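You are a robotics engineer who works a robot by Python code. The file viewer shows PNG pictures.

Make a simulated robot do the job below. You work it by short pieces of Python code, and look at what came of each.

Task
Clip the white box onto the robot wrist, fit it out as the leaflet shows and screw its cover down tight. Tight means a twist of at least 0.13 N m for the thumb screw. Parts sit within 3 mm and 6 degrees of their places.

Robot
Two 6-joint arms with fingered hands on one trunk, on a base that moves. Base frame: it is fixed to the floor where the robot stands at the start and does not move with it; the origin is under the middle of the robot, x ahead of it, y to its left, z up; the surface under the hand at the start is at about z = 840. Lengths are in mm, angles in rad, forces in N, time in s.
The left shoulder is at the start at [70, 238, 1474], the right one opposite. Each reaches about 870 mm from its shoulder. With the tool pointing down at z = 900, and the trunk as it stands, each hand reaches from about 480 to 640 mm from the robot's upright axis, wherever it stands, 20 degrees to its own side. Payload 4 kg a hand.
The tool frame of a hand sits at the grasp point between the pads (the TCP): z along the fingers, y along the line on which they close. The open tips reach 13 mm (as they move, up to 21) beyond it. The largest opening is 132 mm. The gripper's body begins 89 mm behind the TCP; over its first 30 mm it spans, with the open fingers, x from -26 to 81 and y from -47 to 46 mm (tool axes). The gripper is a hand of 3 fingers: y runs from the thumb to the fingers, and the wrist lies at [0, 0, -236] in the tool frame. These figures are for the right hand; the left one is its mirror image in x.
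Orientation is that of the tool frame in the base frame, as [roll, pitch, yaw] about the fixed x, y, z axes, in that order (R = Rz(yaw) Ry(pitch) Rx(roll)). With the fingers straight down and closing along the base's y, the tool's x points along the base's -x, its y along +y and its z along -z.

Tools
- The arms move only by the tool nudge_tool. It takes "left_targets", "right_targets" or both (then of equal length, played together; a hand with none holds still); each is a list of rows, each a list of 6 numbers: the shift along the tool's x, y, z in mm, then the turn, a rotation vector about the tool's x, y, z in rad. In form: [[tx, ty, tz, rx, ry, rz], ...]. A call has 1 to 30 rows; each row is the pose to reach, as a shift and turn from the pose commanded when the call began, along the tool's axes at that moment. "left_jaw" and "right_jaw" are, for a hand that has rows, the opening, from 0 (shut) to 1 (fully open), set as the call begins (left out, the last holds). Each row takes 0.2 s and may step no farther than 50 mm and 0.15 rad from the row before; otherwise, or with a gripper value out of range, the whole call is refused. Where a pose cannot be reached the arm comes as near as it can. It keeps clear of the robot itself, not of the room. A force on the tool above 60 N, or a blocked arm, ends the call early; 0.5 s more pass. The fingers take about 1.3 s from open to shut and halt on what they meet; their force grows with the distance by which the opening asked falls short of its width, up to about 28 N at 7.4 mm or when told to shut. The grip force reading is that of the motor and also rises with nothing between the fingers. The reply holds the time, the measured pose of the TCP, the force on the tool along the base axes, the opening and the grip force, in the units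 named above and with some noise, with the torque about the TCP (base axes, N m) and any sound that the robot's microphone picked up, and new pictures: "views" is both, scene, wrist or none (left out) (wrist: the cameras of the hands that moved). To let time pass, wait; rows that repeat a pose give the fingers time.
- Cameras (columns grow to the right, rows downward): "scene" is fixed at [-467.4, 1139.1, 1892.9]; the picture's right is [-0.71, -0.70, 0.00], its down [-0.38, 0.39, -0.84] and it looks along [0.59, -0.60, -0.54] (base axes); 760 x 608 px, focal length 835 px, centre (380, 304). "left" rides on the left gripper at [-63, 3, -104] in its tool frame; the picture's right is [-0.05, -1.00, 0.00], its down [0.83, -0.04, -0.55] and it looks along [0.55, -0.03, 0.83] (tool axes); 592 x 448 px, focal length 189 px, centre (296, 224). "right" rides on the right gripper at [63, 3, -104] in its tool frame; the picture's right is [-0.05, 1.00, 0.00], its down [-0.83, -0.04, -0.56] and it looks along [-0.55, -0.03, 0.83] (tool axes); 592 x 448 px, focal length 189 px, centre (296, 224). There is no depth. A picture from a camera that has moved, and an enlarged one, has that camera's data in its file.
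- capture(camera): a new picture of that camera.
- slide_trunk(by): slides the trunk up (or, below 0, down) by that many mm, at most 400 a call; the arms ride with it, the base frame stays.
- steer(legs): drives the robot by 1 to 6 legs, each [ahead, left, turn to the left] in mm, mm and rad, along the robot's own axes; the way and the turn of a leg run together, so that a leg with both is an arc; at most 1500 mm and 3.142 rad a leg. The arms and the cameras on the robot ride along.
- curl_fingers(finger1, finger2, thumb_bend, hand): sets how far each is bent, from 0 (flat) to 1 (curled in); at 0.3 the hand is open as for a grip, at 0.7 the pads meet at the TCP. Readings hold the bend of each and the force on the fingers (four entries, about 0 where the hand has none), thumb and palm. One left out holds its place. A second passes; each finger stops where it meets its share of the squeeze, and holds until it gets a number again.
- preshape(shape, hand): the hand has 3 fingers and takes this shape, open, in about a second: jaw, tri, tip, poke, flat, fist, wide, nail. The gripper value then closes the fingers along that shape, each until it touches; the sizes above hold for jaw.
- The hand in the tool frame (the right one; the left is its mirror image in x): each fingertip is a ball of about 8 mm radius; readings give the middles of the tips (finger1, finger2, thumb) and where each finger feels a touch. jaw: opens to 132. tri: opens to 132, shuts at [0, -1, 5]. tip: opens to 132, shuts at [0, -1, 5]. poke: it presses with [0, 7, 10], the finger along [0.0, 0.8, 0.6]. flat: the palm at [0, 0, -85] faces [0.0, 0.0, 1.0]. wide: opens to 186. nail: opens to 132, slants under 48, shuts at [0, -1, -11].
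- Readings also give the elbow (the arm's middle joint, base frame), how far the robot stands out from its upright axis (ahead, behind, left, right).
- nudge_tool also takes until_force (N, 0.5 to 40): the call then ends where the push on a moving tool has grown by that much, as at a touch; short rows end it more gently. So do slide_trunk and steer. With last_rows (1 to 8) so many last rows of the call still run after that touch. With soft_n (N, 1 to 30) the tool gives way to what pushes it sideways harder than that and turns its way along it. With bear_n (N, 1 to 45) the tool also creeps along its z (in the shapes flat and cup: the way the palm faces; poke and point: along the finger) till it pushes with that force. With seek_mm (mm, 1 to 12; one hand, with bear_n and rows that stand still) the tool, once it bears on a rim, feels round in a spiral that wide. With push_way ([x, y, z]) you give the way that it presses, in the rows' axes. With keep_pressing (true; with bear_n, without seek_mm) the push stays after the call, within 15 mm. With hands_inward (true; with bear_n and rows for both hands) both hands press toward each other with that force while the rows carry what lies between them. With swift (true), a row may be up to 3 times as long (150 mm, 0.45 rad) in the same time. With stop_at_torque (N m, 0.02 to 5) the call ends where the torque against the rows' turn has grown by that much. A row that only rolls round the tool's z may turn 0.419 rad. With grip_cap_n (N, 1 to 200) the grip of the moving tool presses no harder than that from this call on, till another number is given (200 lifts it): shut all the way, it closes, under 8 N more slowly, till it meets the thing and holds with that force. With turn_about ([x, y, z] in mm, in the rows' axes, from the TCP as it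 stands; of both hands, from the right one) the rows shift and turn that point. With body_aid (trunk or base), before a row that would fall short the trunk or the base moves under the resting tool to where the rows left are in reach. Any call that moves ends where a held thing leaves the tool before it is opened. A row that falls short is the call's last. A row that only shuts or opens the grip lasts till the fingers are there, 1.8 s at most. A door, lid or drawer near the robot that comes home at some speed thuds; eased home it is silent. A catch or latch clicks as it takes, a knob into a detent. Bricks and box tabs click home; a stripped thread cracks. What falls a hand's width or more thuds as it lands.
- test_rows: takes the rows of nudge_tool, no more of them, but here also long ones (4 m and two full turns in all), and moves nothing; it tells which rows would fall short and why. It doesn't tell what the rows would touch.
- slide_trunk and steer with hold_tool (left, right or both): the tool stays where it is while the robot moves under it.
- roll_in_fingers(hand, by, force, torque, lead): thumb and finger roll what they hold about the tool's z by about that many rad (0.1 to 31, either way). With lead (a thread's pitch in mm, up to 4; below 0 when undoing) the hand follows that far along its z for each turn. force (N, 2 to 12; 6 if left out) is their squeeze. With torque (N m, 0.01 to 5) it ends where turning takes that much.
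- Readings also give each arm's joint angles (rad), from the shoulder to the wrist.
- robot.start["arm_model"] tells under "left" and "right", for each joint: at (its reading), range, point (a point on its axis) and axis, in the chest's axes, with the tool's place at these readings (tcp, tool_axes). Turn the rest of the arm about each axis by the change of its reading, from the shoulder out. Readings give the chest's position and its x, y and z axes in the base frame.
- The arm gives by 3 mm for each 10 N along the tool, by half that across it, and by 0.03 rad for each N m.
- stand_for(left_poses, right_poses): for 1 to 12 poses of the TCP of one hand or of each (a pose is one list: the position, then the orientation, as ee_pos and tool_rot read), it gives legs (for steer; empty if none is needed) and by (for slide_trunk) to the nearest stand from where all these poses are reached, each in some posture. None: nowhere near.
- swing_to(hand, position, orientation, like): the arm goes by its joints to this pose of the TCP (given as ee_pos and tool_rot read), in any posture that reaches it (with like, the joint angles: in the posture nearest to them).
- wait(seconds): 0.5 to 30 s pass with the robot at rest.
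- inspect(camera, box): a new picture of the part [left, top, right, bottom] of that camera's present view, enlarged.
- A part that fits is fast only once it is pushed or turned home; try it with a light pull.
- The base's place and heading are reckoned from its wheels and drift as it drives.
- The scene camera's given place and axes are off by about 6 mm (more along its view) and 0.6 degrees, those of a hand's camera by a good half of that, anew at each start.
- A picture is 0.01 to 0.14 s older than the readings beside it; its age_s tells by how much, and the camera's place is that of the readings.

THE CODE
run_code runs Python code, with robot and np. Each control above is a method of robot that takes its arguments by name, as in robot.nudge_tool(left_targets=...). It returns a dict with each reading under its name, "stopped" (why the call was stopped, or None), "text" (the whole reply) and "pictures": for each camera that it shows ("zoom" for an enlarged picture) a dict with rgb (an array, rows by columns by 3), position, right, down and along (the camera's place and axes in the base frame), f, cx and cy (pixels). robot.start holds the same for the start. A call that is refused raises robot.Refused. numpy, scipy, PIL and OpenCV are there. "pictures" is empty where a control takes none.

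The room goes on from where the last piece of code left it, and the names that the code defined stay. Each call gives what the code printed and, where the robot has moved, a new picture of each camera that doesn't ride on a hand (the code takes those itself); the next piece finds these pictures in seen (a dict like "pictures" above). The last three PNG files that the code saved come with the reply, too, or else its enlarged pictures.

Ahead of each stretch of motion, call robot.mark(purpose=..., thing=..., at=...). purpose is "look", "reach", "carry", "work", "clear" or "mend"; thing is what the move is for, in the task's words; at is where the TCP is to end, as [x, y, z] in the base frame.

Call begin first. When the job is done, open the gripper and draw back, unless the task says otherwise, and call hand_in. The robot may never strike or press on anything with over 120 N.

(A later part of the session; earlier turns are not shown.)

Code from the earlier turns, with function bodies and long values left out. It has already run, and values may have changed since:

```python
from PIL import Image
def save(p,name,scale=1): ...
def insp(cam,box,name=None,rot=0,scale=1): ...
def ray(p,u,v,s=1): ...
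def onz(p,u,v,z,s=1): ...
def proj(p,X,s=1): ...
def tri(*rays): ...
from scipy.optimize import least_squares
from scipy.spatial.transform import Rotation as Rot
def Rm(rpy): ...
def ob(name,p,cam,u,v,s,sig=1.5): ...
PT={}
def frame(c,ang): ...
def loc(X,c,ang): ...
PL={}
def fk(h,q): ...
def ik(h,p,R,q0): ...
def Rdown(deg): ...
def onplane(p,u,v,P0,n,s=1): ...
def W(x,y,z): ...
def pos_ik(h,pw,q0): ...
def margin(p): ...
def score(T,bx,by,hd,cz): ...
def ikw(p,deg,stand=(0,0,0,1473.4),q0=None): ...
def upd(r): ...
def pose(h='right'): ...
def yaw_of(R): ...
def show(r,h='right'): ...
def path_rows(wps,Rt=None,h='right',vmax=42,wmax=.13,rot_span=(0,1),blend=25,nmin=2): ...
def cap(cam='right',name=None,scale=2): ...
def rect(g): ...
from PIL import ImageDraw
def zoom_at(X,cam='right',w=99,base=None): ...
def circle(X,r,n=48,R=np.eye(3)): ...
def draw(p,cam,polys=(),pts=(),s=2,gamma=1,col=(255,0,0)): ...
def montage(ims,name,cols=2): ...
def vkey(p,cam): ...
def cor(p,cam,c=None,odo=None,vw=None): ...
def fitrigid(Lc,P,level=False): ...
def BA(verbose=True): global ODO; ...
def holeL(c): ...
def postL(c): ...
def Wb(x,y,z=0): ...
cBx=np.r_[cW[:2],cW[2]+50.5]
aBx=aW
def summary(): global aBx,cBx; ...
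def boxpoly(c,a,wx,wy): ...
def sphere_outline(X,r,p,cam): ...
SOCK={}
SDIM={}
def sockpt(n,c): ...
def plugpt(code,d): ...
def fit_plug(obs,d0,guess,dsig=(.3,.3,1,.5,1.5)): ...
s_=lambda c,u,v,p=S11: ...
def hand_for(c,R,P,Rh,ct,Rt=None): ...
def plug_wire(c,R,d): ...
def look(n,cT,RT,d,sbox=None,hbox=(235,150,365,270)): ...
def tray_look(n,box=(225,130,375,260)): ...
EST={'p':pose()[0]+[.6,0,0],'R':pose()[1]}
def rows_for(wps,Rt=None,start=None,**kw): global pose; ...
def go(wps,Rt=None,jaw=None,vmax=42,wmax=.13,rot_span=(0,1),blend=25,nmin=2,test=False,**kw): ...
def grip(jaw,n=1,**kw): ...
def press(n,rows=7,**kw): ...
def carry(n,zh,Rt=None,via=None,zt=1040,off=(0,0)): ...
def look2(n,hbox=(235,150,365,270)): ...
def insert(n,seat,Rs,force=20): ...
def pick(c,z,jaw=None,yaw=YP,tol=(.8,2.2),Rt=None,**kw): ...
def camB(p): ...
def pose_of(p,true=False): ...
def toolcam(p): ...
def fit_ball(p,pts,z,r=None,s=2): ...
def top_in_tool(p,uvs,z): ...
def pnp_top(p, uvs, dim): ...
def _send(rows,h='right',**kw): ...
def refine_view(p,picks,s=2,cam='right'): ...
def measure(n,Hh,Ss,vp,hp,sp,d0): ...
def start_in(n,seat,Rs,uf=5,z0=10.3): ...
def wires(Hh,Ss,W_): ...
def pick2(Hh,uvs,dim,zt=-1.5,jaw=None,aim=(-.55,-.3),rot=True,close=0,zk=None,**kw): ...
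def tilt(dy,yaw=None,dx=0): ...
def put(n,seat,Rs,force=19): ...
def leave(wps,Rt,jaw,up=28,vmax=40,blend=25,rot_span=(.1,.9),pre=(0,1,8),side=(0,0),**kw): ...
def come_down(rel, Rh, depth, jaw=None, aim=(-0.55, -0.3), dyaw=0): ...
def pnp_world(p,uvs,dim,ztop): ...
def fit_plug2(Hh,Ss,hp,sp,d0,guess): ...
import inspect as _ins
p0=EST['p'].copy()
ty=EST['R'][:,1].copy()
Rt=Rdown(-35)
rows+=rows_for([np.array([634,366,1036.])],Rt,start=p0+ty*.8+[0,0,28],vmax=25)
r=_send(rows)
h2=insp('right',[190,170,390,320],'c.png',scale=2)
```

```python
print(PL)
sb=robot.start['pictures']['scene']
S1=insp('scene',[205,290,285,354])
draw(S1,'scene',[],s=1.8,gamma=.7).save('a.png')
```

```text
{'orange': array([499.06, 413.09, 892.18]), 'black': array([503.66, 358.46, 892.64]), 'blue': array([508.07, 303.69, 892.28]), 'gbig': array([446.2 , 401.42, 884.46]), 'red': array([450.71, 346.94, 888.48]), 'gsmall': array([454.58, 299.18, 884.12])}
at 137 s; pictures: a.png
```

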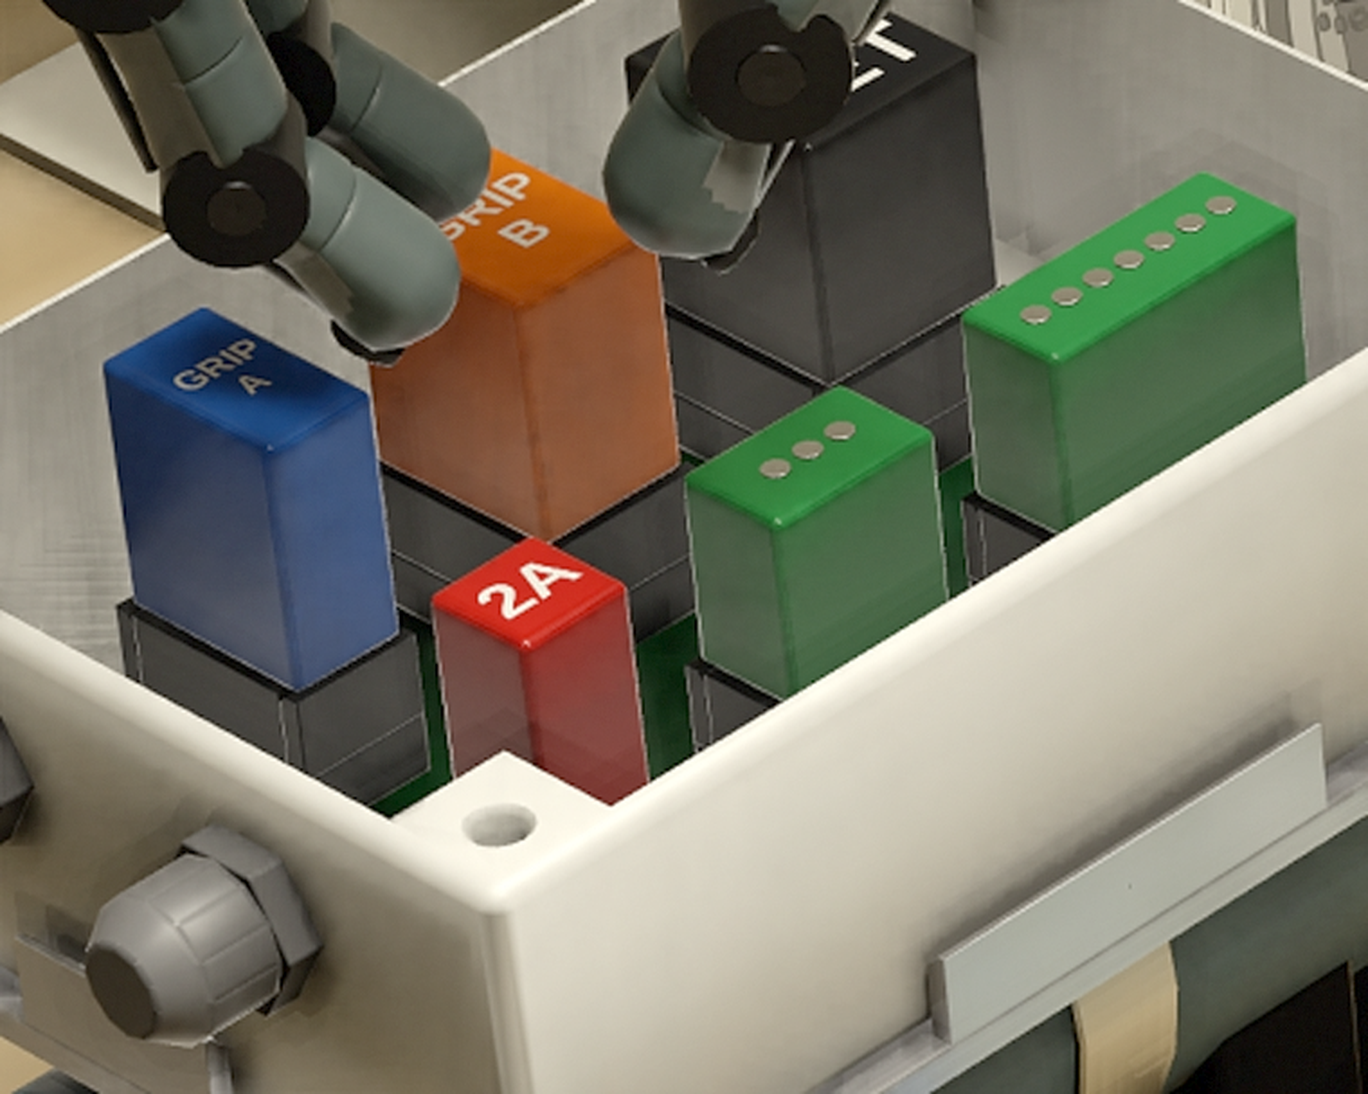

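```python
TOPZ={'red':3,'blue':7,'orange':7,'black':7,'gsmall':-1,'gbig':-1}
polys=[]
for k in SOCK:
    c=SOCK[k].copy();d=np.array(SDIM[k],float)
    c[2]=TOPZ[k];polys.append(boxpoly(Wb(*c),aBx,d[0]-3,d[1]-3))
draw(S1,'scene',polys,pts=[Wb(*holeL('nl'))],s=1.8,gamma=.7,col=(255,255,0)).save('a.png')
draw(h2,'right',polys,pts=[Wb(*holeL(c)) for c in('nr','fr')],s=2,gamma=.7,col=(255,255,0)).save('b.png')
```

```text
at 137 s; pictures: a.png, b.png
```

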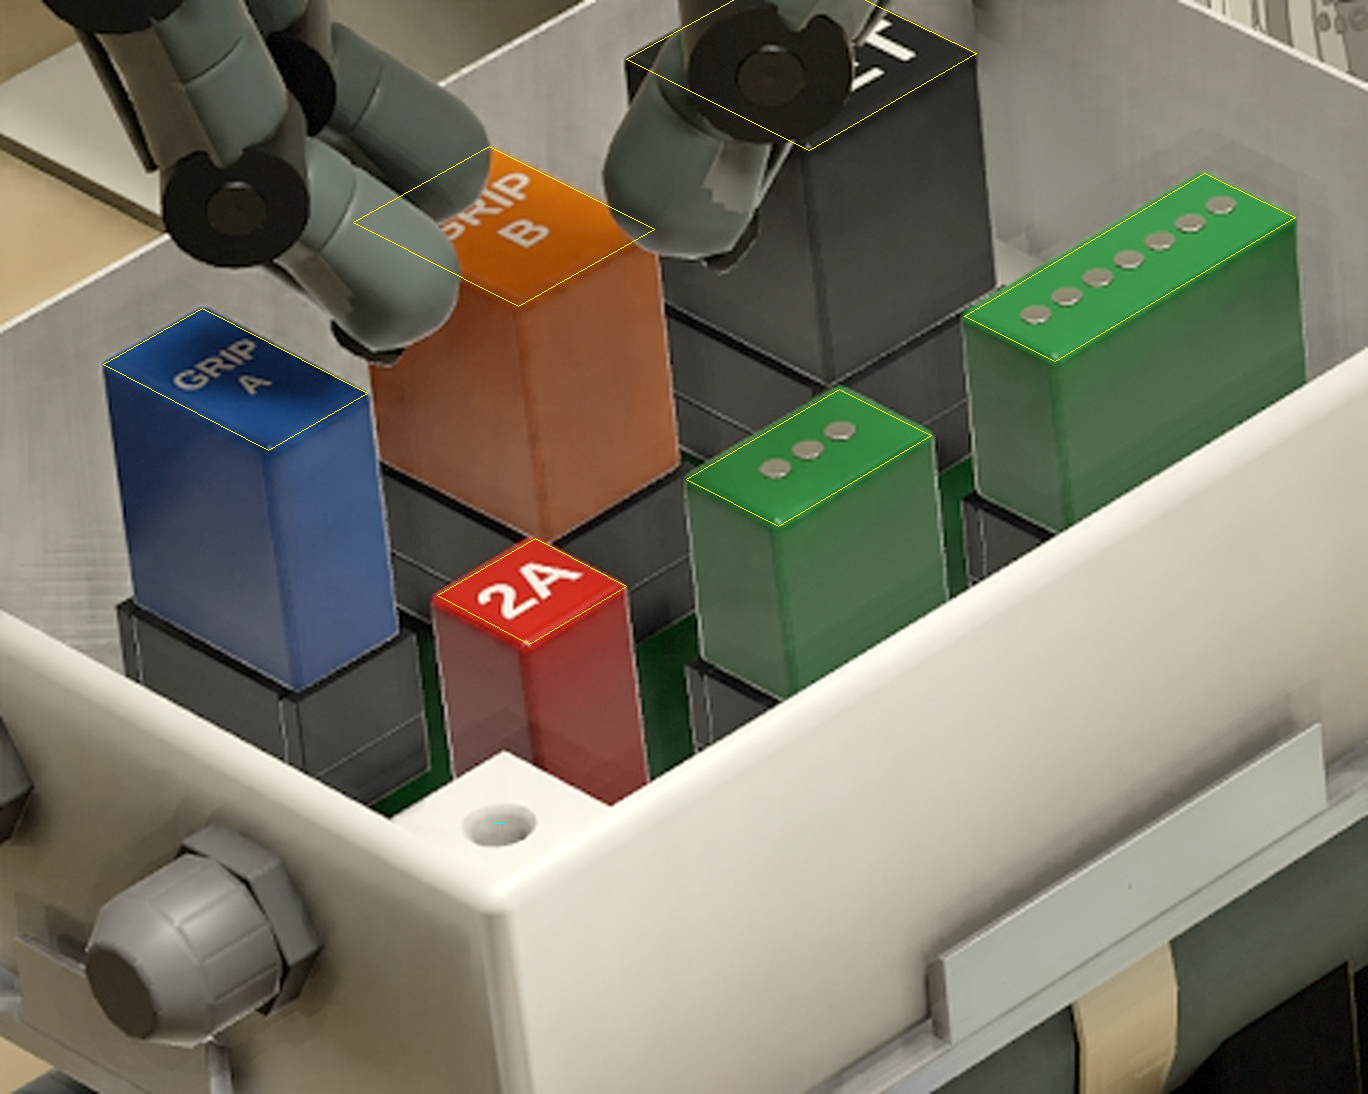

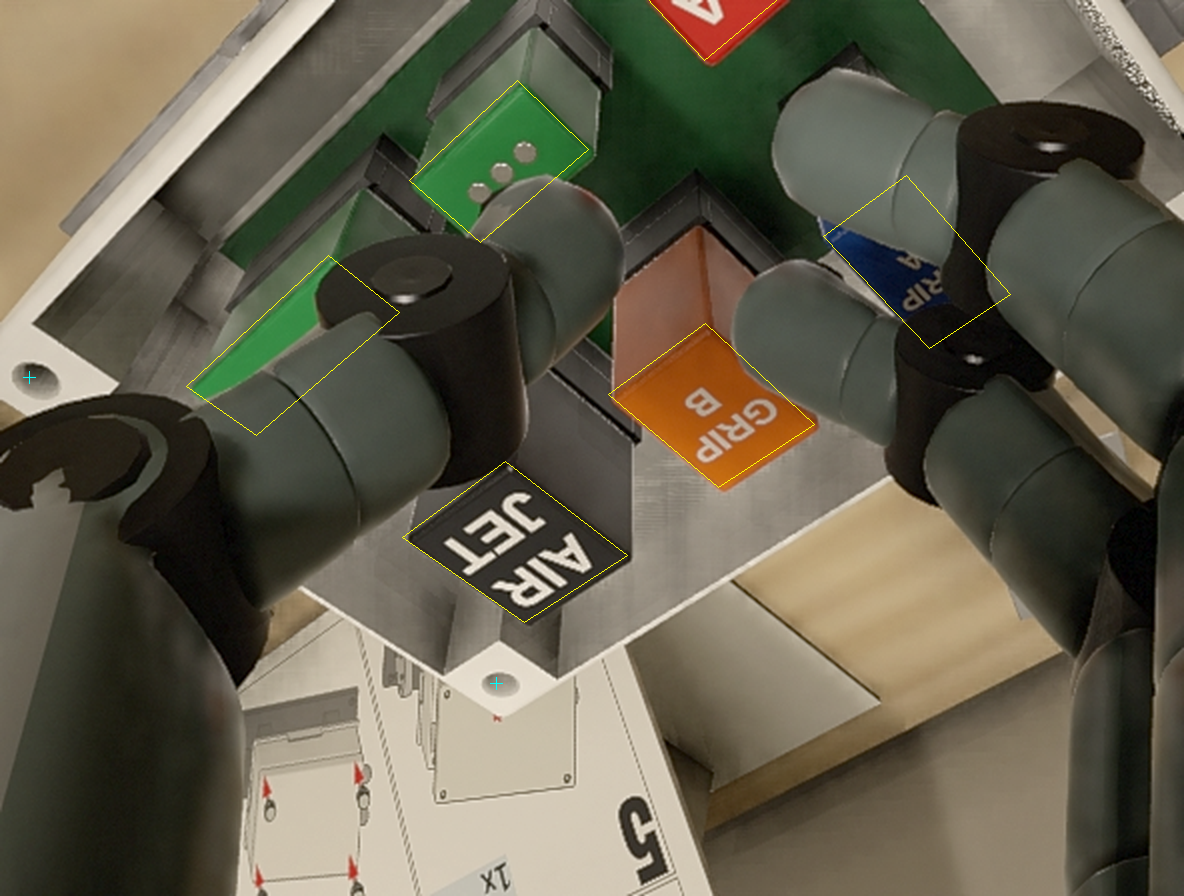

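```python
chs={k:np.array(PT['ch_'+k]) for k in('nl','nr','fl','fr')};print(chs)
cC=np.mean(list(chs.values()),0)
v=(chs['nl']+chs['fl']-chs['nr']-chs['fr']);aC=np.degrees(np.arctan2(-v[0],v[1]));print(cC,aC)
Sc=insp('scene',[295,250,415,346])
def Wc(x,y,z=0): return cC+frame(0,aC)@np.array([x,y,z],float)
draw(Sc,'scene',[boxpoly(cC,aC,128.5,178.5),boxpoly(cC-[0,0,18],aC,128.5,178.5)],pts=list(chs.values()),s=1.8,gamma=1.3).save('a.png')
Sl=insp('scene',[235,150,395,300],'b.png',scale=1.6)
print([k for k in PT if 'l' in k])
```

```text
{'nl': array([637.93,  80.33, 874.27]), 'nr': array([651.01, -79.14, 874.23]), 'fl': array([747.54,  89.32, 874.22]), 'fr': array([760.64, -70.16, 874.25])}
[699.28   5.09 874.24] 4.690850781488402
['bh_fl', 'bh_nl', 'ch_fl', 'ch_nl', 'd_fl', 'd_nl', 'gl_f', 'gl_n', 'k_fl', 'k_nl', 'pb_l', 'pp_fl', 'pp_nl', 's_fl', 's_nl', 'w_fl', 'w_nl', 'kblack_fl', 'kblack_fr', 'kblack_nl', 'kblack_nr', 'kblue_fr', 'kblue_nr', 'kgbig_fl', 'kgsmall_fl', 'kgsmall_fr', 'kgsmall_nr', 'korange_fl', 'korange_nl', 'po_fl', 'po_nl', 'p5_nl', 'p5_fl', 'h5_fl', 'h5_nl', 'P_nl', 'P_fl', 'H_nl', 'H_fl', 'black0', 'black1', 'black2', 'black3', 'blue0', 'blue1', 'blue2', 'blue3', 'gsmall0', 'gsmall1', 'gsmall2', 'gsmall3']
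at 137 s; pictures: a.png, b.png
```

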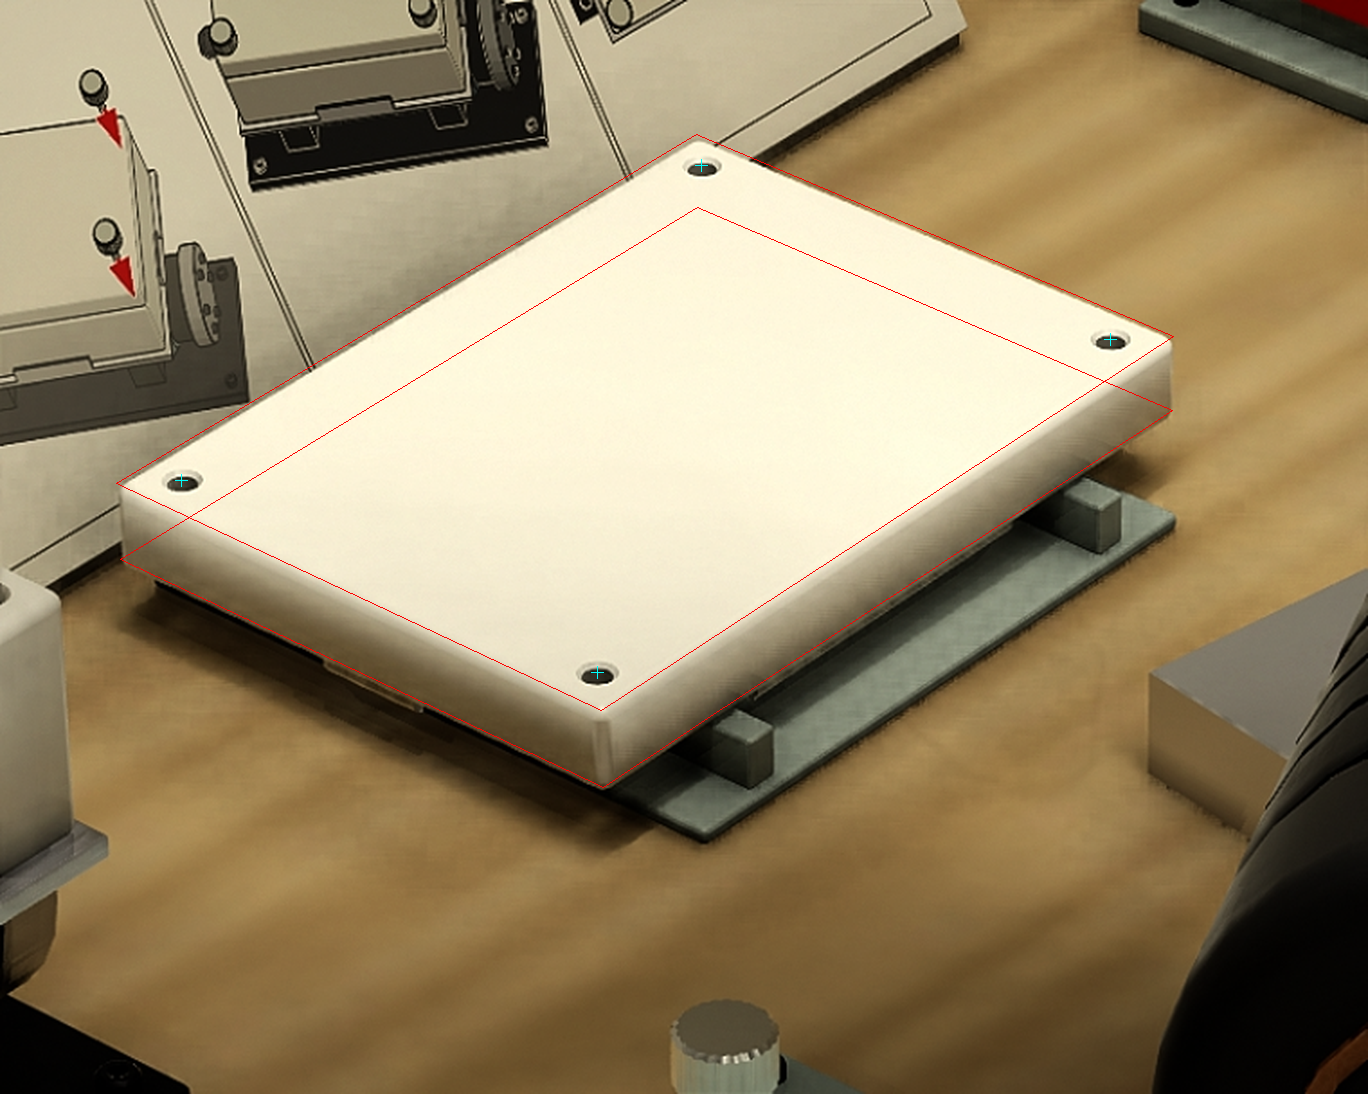

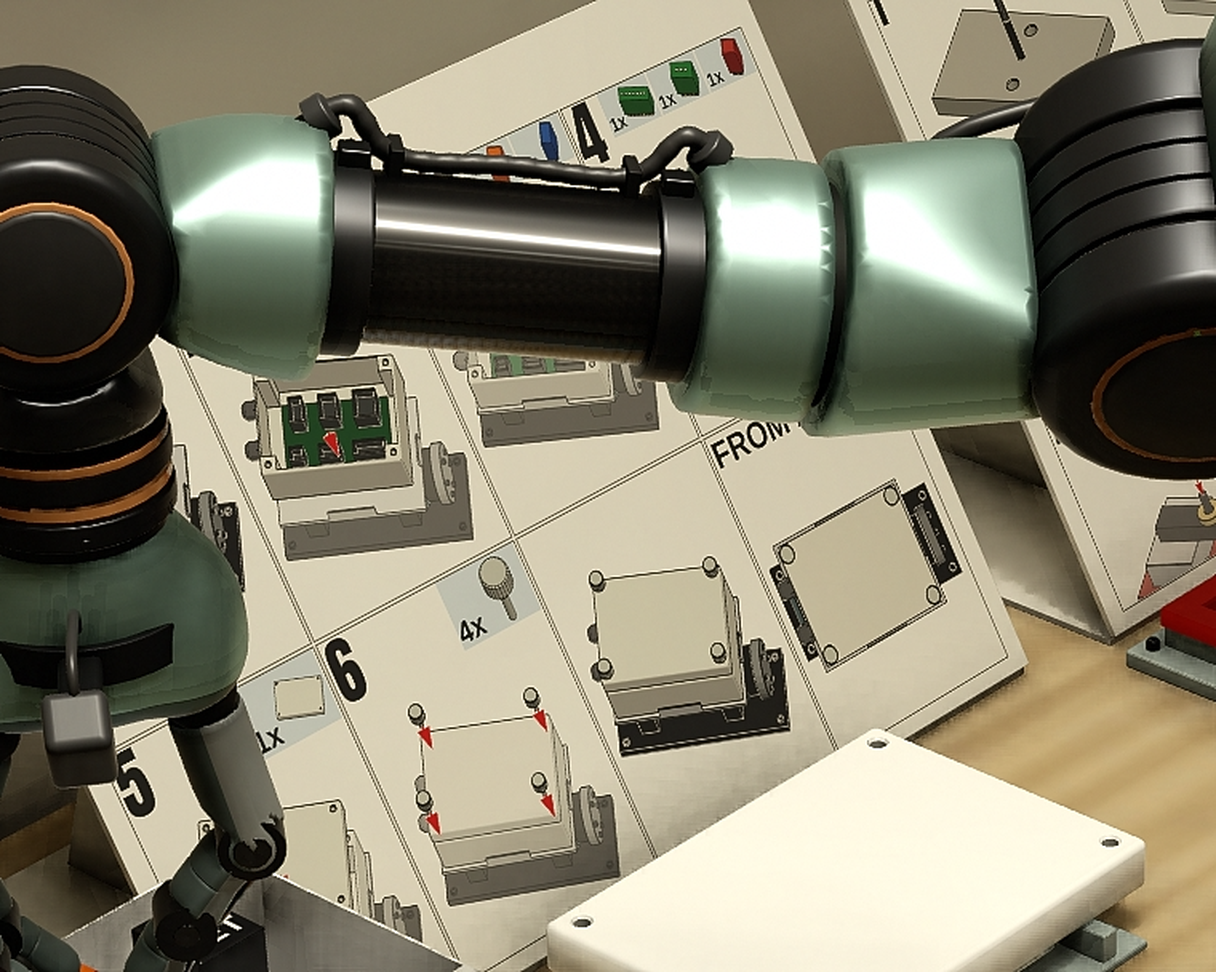

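```python
q=cor(Sc,'scene')
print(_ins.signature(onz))
for uv,z in (((50,593),839),((962,42),839),((965,27),843)):
    X=onz(q,uv[0],uv[1],z,1.8) if 's' in _ins.signature(onz).parameters else None
    print(X,(X-cC)@frame(0,aC))
Rc_=Rdown(aC-90)
hov=cC+[-.5,0,48]
wps=[np.array([668,225,1030.]),np.array([694,50,975.]),hov]
go(wps,Rc_,test=True)
```

```text
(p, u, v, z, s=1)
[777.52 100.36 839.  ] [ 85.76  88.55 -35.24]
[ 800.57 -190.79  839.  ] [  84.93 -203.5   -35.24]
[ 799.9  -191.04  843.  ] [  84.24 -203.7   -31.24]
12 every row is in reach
at 137 s; pictures: scene
```

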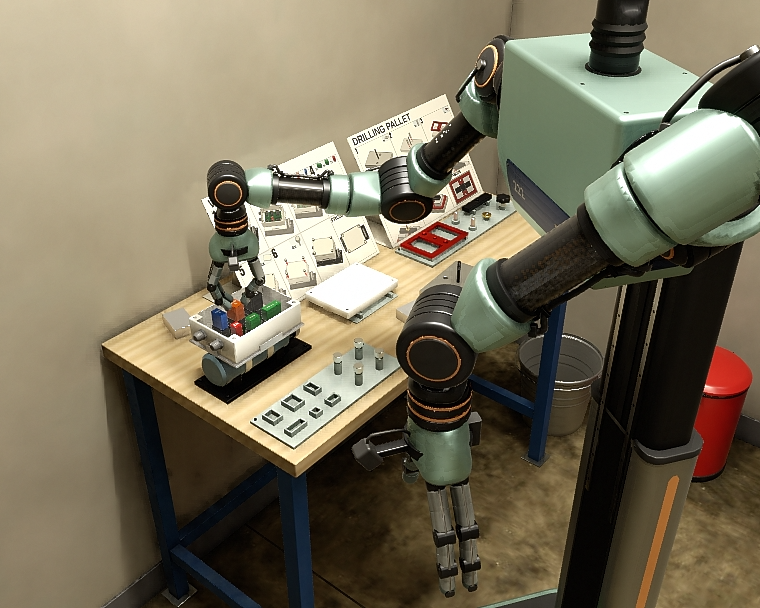

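```python
robot.mark(purpose='reach',thing='cover',at=[699,5,868])
r=upd(robot.preshape(shape='wide',hand='right'));show(r)
r=go(wps,Rc_,jaw=.78,rot_span=(0,.8))
hC=cap('right')
draw(hC,'right',[boxpoly(cC,aC,128.5,178.5)],pts=list(chs.values()),gamma=1.2).save('a.png')
```

```text
t 137.9 stop: None | pos [ 634.7  364.7 1037.8] yaw -34.98 z-axis [-0.002, -0.003, -1.0] F [0.6, -0.7, 0.3] M [0.0, -0.02, -0.01] w 147.8 gf 0.0
    right_finger forces: [0.0, 0.0, 0.0, 0.1, 0.0, 0.0]
    right_fingertips: [[12.6, 100.4, -11.7], [-11.6, 98.7, -8.6], [0.8, -95.7, -9.7]]
    right_joint angles: [0.339, 0.525, 0.0, 1.401, 0.504, -1.763, 0.01]
t 140.9 stop: None | pos [699.2   3.2 925.3] yaw -85.18 z-axis [-0.004, -0.004, -1.0] F [-0.2, 0.0, -0.7] M [0.0, 0.02, -0.03] w 144.7 gf 0.1
    right_finger forces: [0.1, 0.0, 0.0, 0.0, 0.1, 0.1]
    right_fingertips: [[11.4, 80.1, 1.7], [-12.0, 80.0, 1.4], [0.0, -82.1, -0.4]]
    right_joint angles: [-0.565, 1.145, 0.0, 1.138, 1.452, -0.89, 0.459]
    right joints allow a turn about the tool's z of: [2.443, -3.491]
    by picture [699.46   4.54 924.38] EST [699.11   4.36 923.8 ]
at 141 s; pictures: scene, a.png
```

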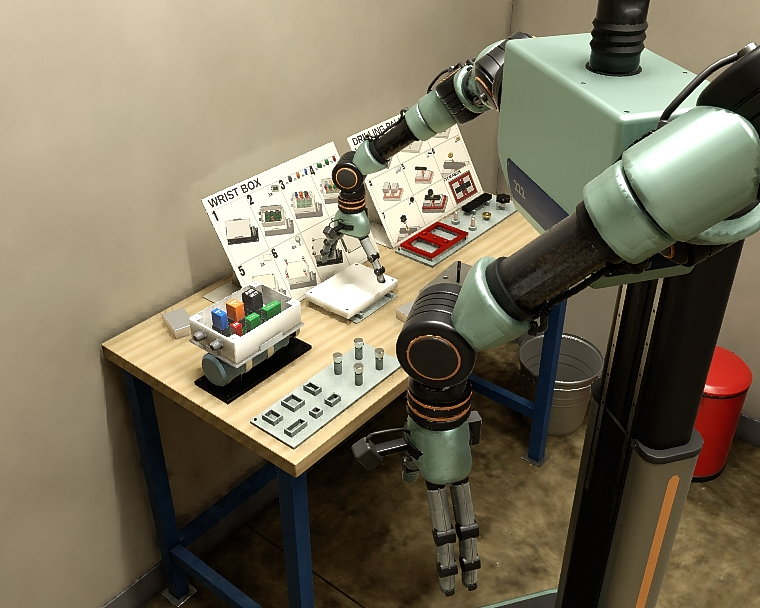

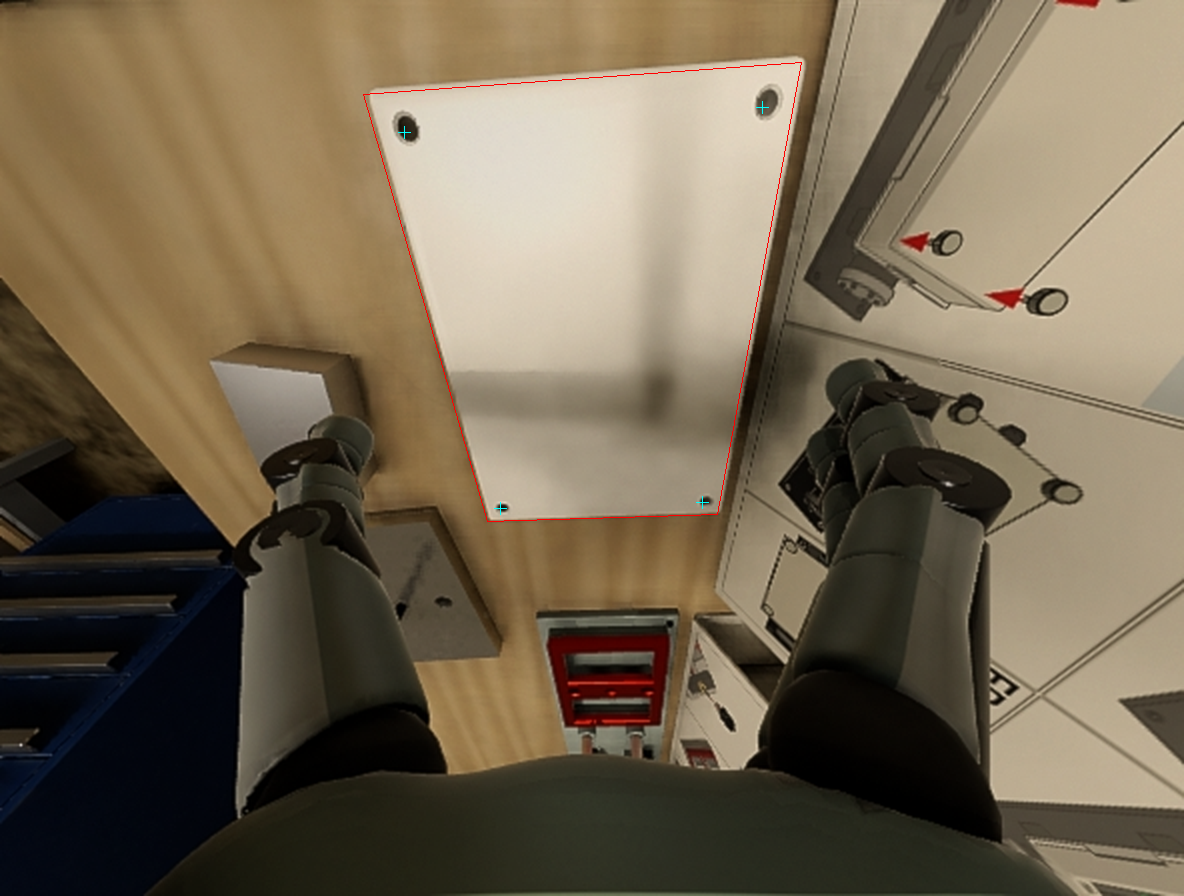

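```python
def hole_zooms(Xs,w=50,cam='right',base=None,name='a.png',gamma=1.3,s=1,cols=2):
    base=base or cap(cam);zs=[zoom_at(X,cam,w=w,base=base) for X in Xs]
    ims=[draw(z,cam,[circle(X,4.)] ,pts=[X],s=s,gamma=gamma) for z,X in zip(zs,Xs)]
    montage(ims,name,cols);return zs
ZC=hole_zooms([chs[k] for k in('nl','fl','nr','fr')])
```

```text
at 141 s; pictures: a.png
```

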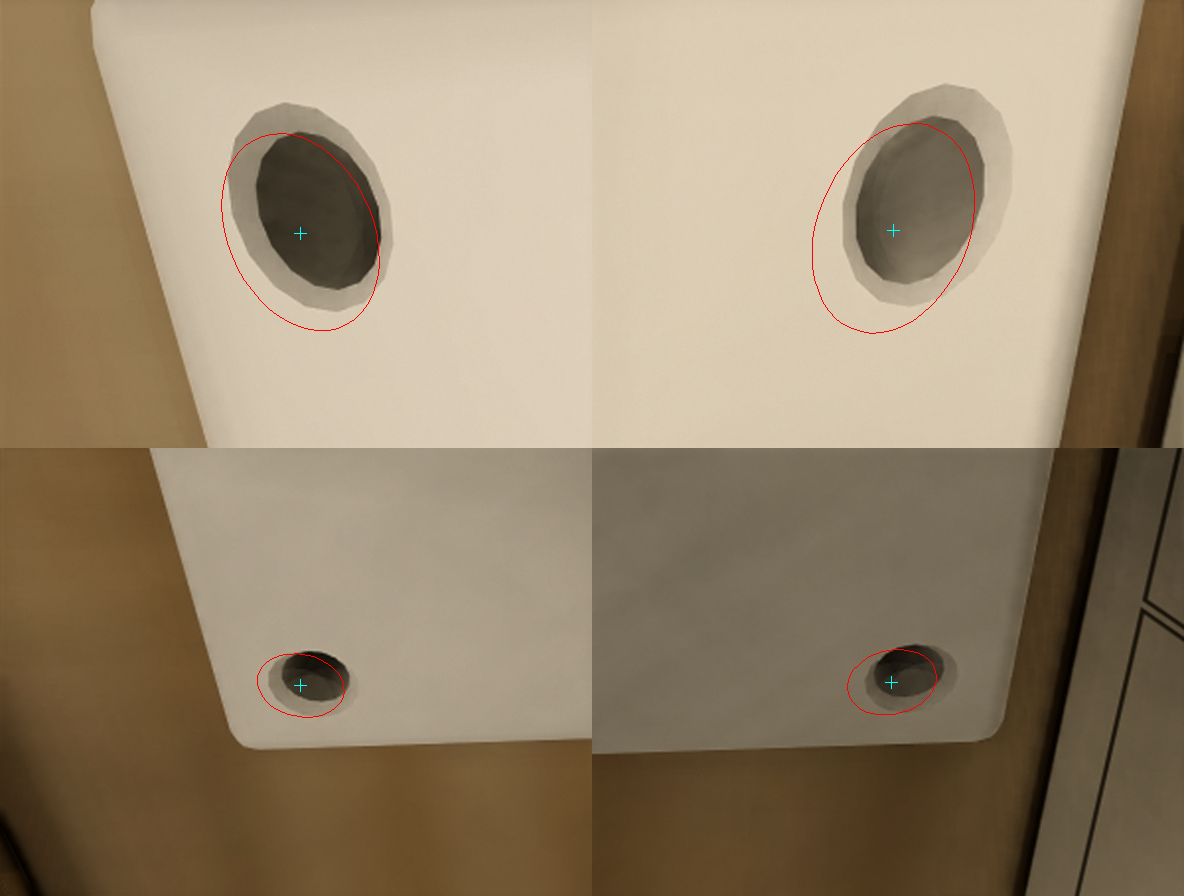

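```python
HK=('nl','fl','nr','fr')
def fit_in_tool(zs,uvs,keys=HK,z0=50,Ls=None,s=1):
    R0=Rdown(-90).T   # cover axes in tool frame when square
    Ls=[np.array(holeL(k),float) for k in keys] if Ls is None else Ls
    def f(x):
        R=Rot.from_rotvec(x[3:]).as_matrix()@R0
        return np.concatenate([(proj(toolcam(z),x[:3]+R@L,s)-uv) for z,L,uv in zip(zs,Ls,uvs)])
    r=least_squares(f,[0,0,z0,0,0,0.],x_scale=[1,1,1,.01,.01,.01])
    print('c',r.x[:3],'rot deg',np.degrees(r.x[3:]),'res',np.round(r.fun,1))
    return r.x[:3],Rot.from_rotvec(r.x[3:]).as_matrix()@R0
ct,Rct=fit_in_tool(ZC,[(311,207),(335.5,195),(313,235),(319.5,230)])
Ph,Rh=pose_of(ZC[0]);print(Ph,Ph+Rh@ct,np.degrees(Rot.from_matrix(Rh@Rct).as_rotvec()), 'EST',EST['p'],np.degrees(Rot.from_matrix(EST['R'].T@Rh).as_rotvec()))
```

```text
c [ 1.77  1.5  49.42] rot deg [-0.45  0.16 -0.01] res [-0.1 -0.1 -0.1  0.1  0.2 -0.   0.   0.1]
[699.46   4.54 924.38] [700.47   6.28 874.94] [ 0.03 -0.04  4.79] EST [699.11   4.36 923.8 ] [ 0.25  0.   -0.01]
at 141 s; pictures: none, as the robot has not moved
```

```python
rx=np.radians(-.4)
rows=[[1.6,1.3,22,rx*.7,0,0],[2.1,1.7,42,rx,0,0],[2.2,1.8,51,rx,0,0],[2.2,1.8,53.5,rx,0,0]]
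r=_send(rows)
hC=cap('right','a.png')
s=insp('scene',[295,230,415,326],'b.png')
```

```text
t 142.0 stop: None | pos [699.7   3.  871.3] yaw -85.29 z-axis [0.003, 0.0, -1.0] F [-0.1, 0.2, 0.8] M [0.01, 0.01, 0.03] w 144.7 gf 0.0
    right_finger forces: [0.1, 0.0, 0.0, 0.0, 0.0, 0.1]
    right_fingertips: [[11.4, 80.1, 1.7], [-12.0, 80.0, 1.4], [0.0, -82.1, -0.4]]
    right_joint angles: [-0.295, 0.93, 0.0, 0.89, 1.241, -0.941, 0.305]
    right joints allow a turn about the tool's z of: [2.618, -3.316]
    by picture [699.83   5.17 869.71] EST [700.42   6.06 870.33]
at 142 s; pictures: scene, a.png, b.png
```

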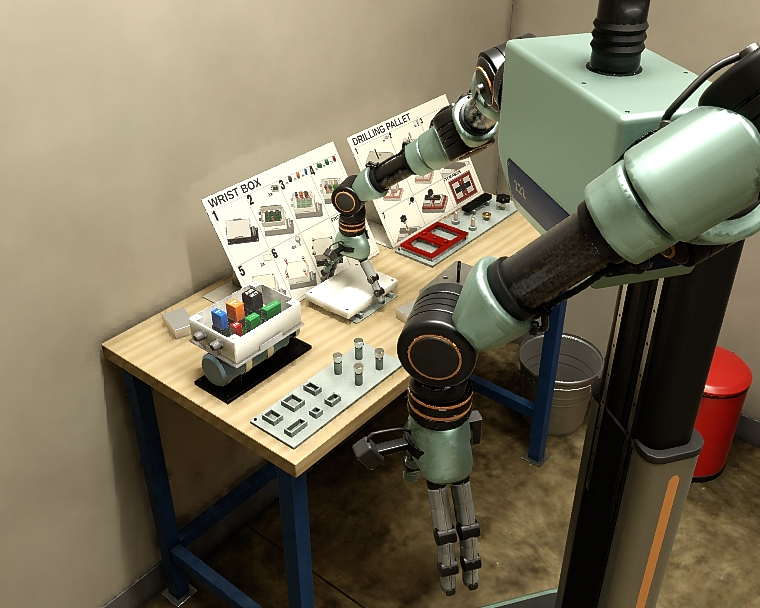

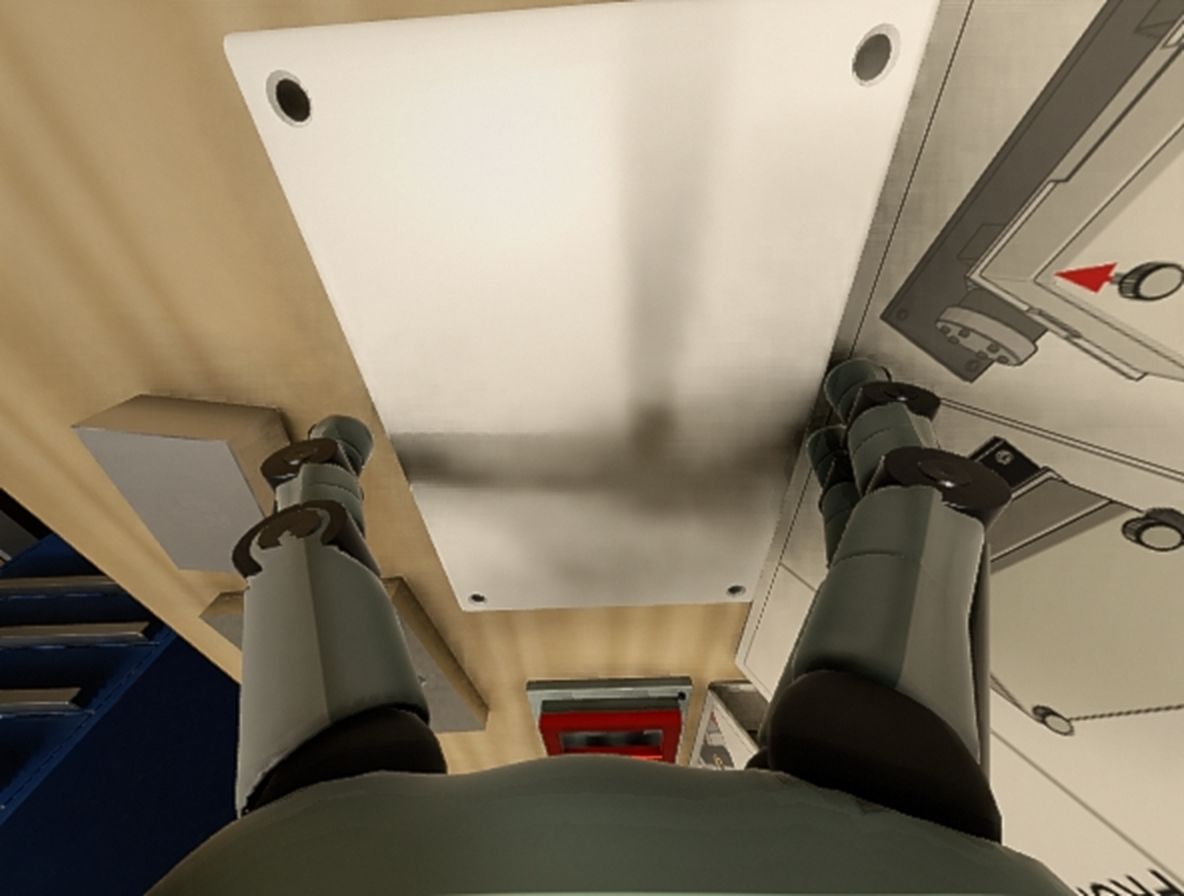

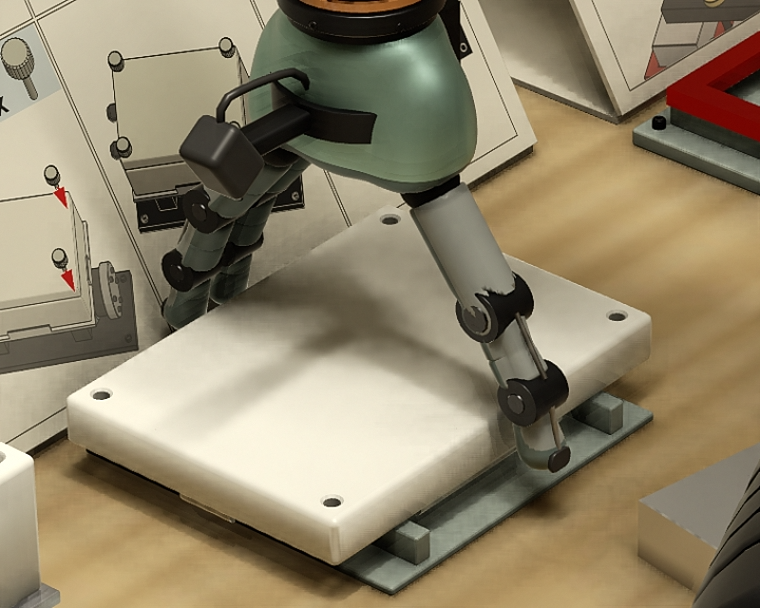

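```python
r=grip(0)
def tool_zooms(c,R,keys=HK,w=50,name='a.png',gamma=1.3,rad=4.2,Ls=None):
    base=cap('right');Ls=[np.array(holeL(k),float) for k in keys] if Ls is None else Ls
    zs=[];ims=[]
    for L in Ls:
        X=c+R@L;u,v=proj(toolcam(base),X);H,Wd=base['rgb'].shape[:2];h=w*H/Wd
        l=int(np.clip(u-w/2,0,Wd-w));t=int(np.clip(v-h/2,0,H-h));z=insp('right',[l,t,l+w,int(t+h)]);zs.append(z)
        im=Image.fromarray((255*(z['rgb']/255.)**gamma).astype(np.uint8));d=ImageDraw.Draw(im)
        uv=proj(toolcam(z),circle(X,rad,R=R))-.5;d.line([tuple(x) for x in np.vstack([uv,uv[:1]])],fill=(255,0,0))
        u,v=proj(toolcam(z),X);d.text((4,4),'%.1f %.1f'%(u,v),fill=(0,0,255));ims.append(im)
    montage(ims,name);return zs
ZC=tool_zooms(np.array([-.5,-.4,-4.5]),Rdown(-90).T)
s=insp('scene',[295,230,415,326],'b.png')
```

```text
t 143.5 stop: None | pos [700.5   3.6 872.2] yaw -85.29 z-axis [0.001, -0.002, -1.0] F [-0.4, 0.3, 0.8] M [0.01, 0.16, 0.0] w 126.6 gf 27.7
    right_mean force: [0.03, 0.15, 0.45]
    right_finger forces: [15.3, 15.2, 0.1, 0.1, 30.8, 0.0]
    right_fingertips: [[11.8, 68.1, 6.8], [-12.2, 69.4, 6.1], [-0.2, -72.9, 3.8]]
    right_touch: [[11.5, 64.1, -1.9], [-11.9, 63.3, -2.4], [-0.8, -66.1, -4.4]]
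    right_joint angles: [-0.295, 0.932, 0.0, 0.89, 1.241, -0.944, 0.305]
    right joints allow a turn about the tool's z of: [2.618, -3.316]
    by picture [699.93   4.25 869.44] EST [700.42   6.06 870.33]
at 143 s; pictures: scene, a.png, b.png
```

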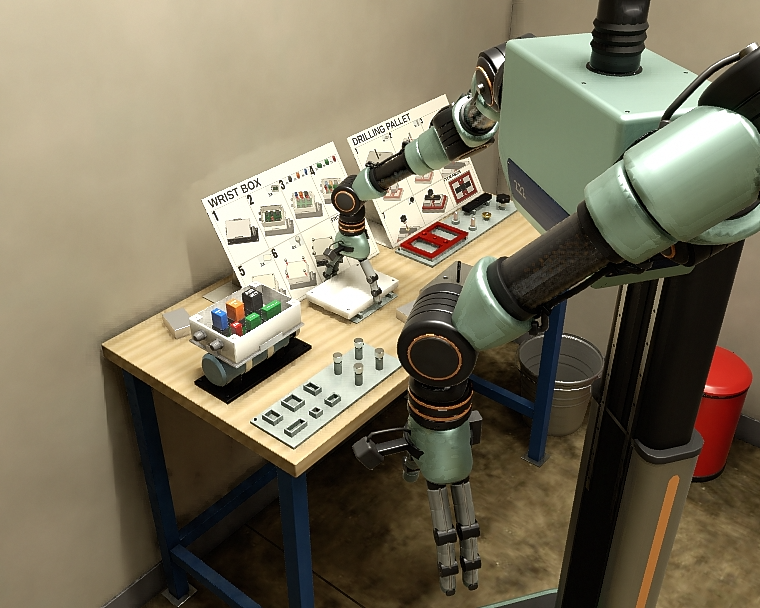

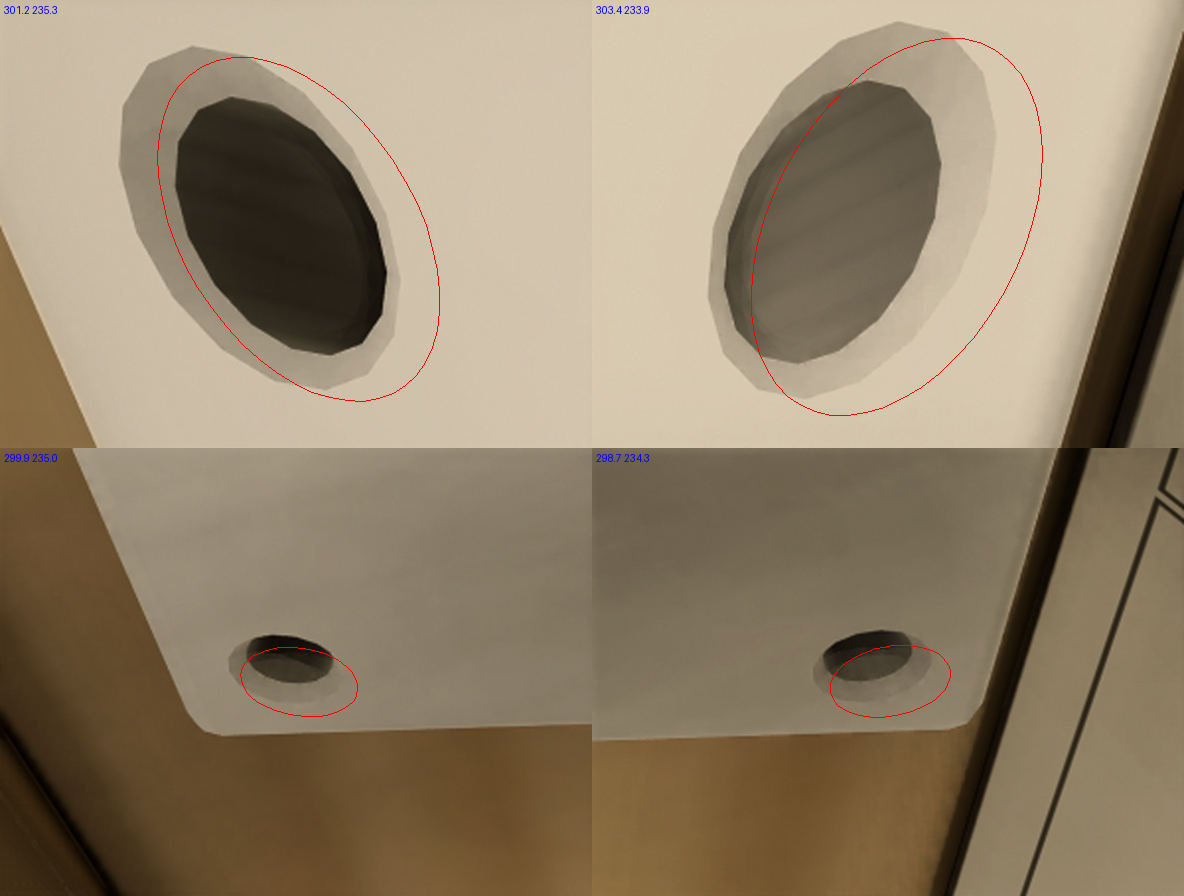

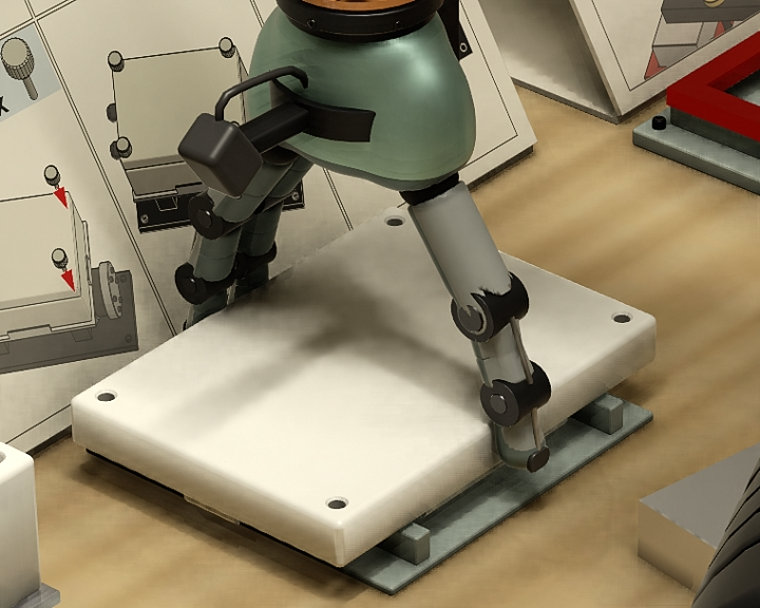

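```python
ct,Rct=fit_in_tool(ZC,[(262.5,223),(258.5,216),(287,221),(280,220.5)],z0=-4)
robot.mark(purpose='carry',thing='cover',at=[661,336,999])
p0=EST['p'].copy()
Rb_=Rdown(aBx-90)
hovB=cBx+[1.3,-.5,45]
rows=[np.r_[np.array([0,0,z])@EST['R'],0,0,0] for z in (6,20)]
rows+=rows_for([p0+[-3,5,85],np.array([682,125,1036.]),hovB+[2,-60,6],hovB],Rb_,start=p0+[0,0,20],vmax=36,blend=45)
print(len(rows),robot.test_rows(right_targets=[list(map(float,x)) for x in rows])['text'].split('\n')[0])
print(np.round([EST['p']+EST['R']@np.array(x[:3]) for x in rows],0))
```

```text
c [-0.02 -1.65 -3.89] rot deg [-0.02  0.17 -0.07] res [ 0.2  0.4  0.2 -0.3 -1.   0.3 -0.  -0.6]
16 right hand would fall short: row 6, 7, 8, 9, 10 (row 6: the arm can't take that pose from this posture; short by 5.0 mm and 0.0 rad; another posture of the arm reaches the last pose; with body_aid the robot looks for a place from which the rows are in reach)
[[ 700.    6.  876.]
 [ 700.    6.  890.]
 [ 700.    7.  897.]
 [ 699.    8.  919.]
 [ 697.   17.  951.]
 [ 693.   41.  977.]
 [ 689.   70.  997.]
 [ 685.  100. 1017.]
 [ 681.  132. 1031.]
 [ 677.  167. 1036.]
 [ 672.  203. 1036.]
 [ 668.  238. 1036.]
 [ 664.  274. 1035.]
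 [ 662.  307. 1033.]
 [ 661.  329. 1031.]
 [ 661.  336. 1030.]]
at 143 s; pictures: scene
```

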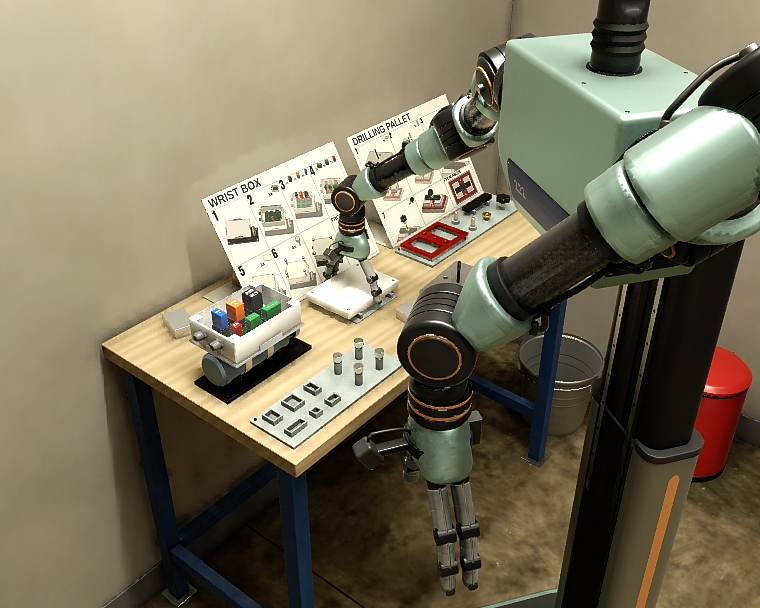

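```python
ST=(3.5,141.2,60.7,1493)
for x in (660,690,715):
  for y,z in ((10,950),(50,975),(90,1000),(120,1020),(140,1030),(180,1032),(230,1032)):
    q,e,m=ikw([x,y,z],-85.3,ST,q0=np.array([-.3,.9,0,1.1,1.2,-1.,.4]));print(x,y,z,np.round(q,2),e,m)
```

```text
660 10 950 [-1.15  1.57  0.    1.43  1.88 -0.45  0.64] 1.8 0.0
660 50 975 [-1.01  1.57  0.    1.48  1.72 -0.6   0.8 ] 9.8 0.14
660 90 1000 [-0.87  1.57  0.    1.54  1.61 -0.74  0.93] 11.9 0.28
660 120 1020 [-0.78  1.57  0.    1.6   1.55 -0.83  1.01] 10.6 0.37
660 140 1030 [-0.73  1.57  0.    1.63  1.52 -0.87  1.05] 6.5 0.42
660 180 1032 [-0.36  1.23  0.    1.63  1.21 -1.23  1.04] 0.0 0.78
660 230 1032 [-0.08  0.97  0.    1.57  0.96 -1.5   0.98] 0.0 0.51
690 10 950 [-0.8   1.33  0.    1.3   1.62 -0.74  0.58] 0.0 0.35
690 50 975 [-0.88  1.48  0.    1.4   1.68 -0.7   0.71] 0.0 0.28
690 90 1000 [-0.86  1.57  0.    1.47  1.69 -0.73  0.82] 1.3 0.29
690 120 1020 [-0.76  1.57  0.    1.52  1.62 -0.81  0.9 ] 0.5 0.39
690 140 1030 [-0.54  1.41  0.    1.53  1.43 -1.03  0.93] 0.0 0.61
690 180 1032 [-0.23  1.15  0.    1.51  1.16 -1.32  0.92] 0.0 0.69
690 230 1032 [ 0.02  0.93  0.    1.44  0.93 -1.52  0.88] 0.0 0.49
715 10 950 [-0.6   1.22  0.    1.17  1.52 -0.89  0.49] 0.0 0.55
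715 50 975 [-0.6   1.3   0.    1.28  1.5  -0.92  0.62] 0.0 0.55
715 90 1000 [-0.54  1.32  0.    1.36  1.45 -1.    0.73] 0.0 0.62
715 120 1020 [-0.44  1.31  0.    1.4   1.39 -1.1   0.8 ] 0.0 0.71
715 140 1030 [-0.34  1.26  0.    1.42  1.31 -1.19  0.82] 0.0 0.81
715 180 1032 [-0.11  1.09  0.    1.39  1.11 -1.38  0.81] 0.0 0.63
715 230 1032 [ 0.11  0.91  0.    1.33  0.9  -1.53  0.78] 0.0 0.48
at 143 s; pictures: none, as the robot has not moved
```

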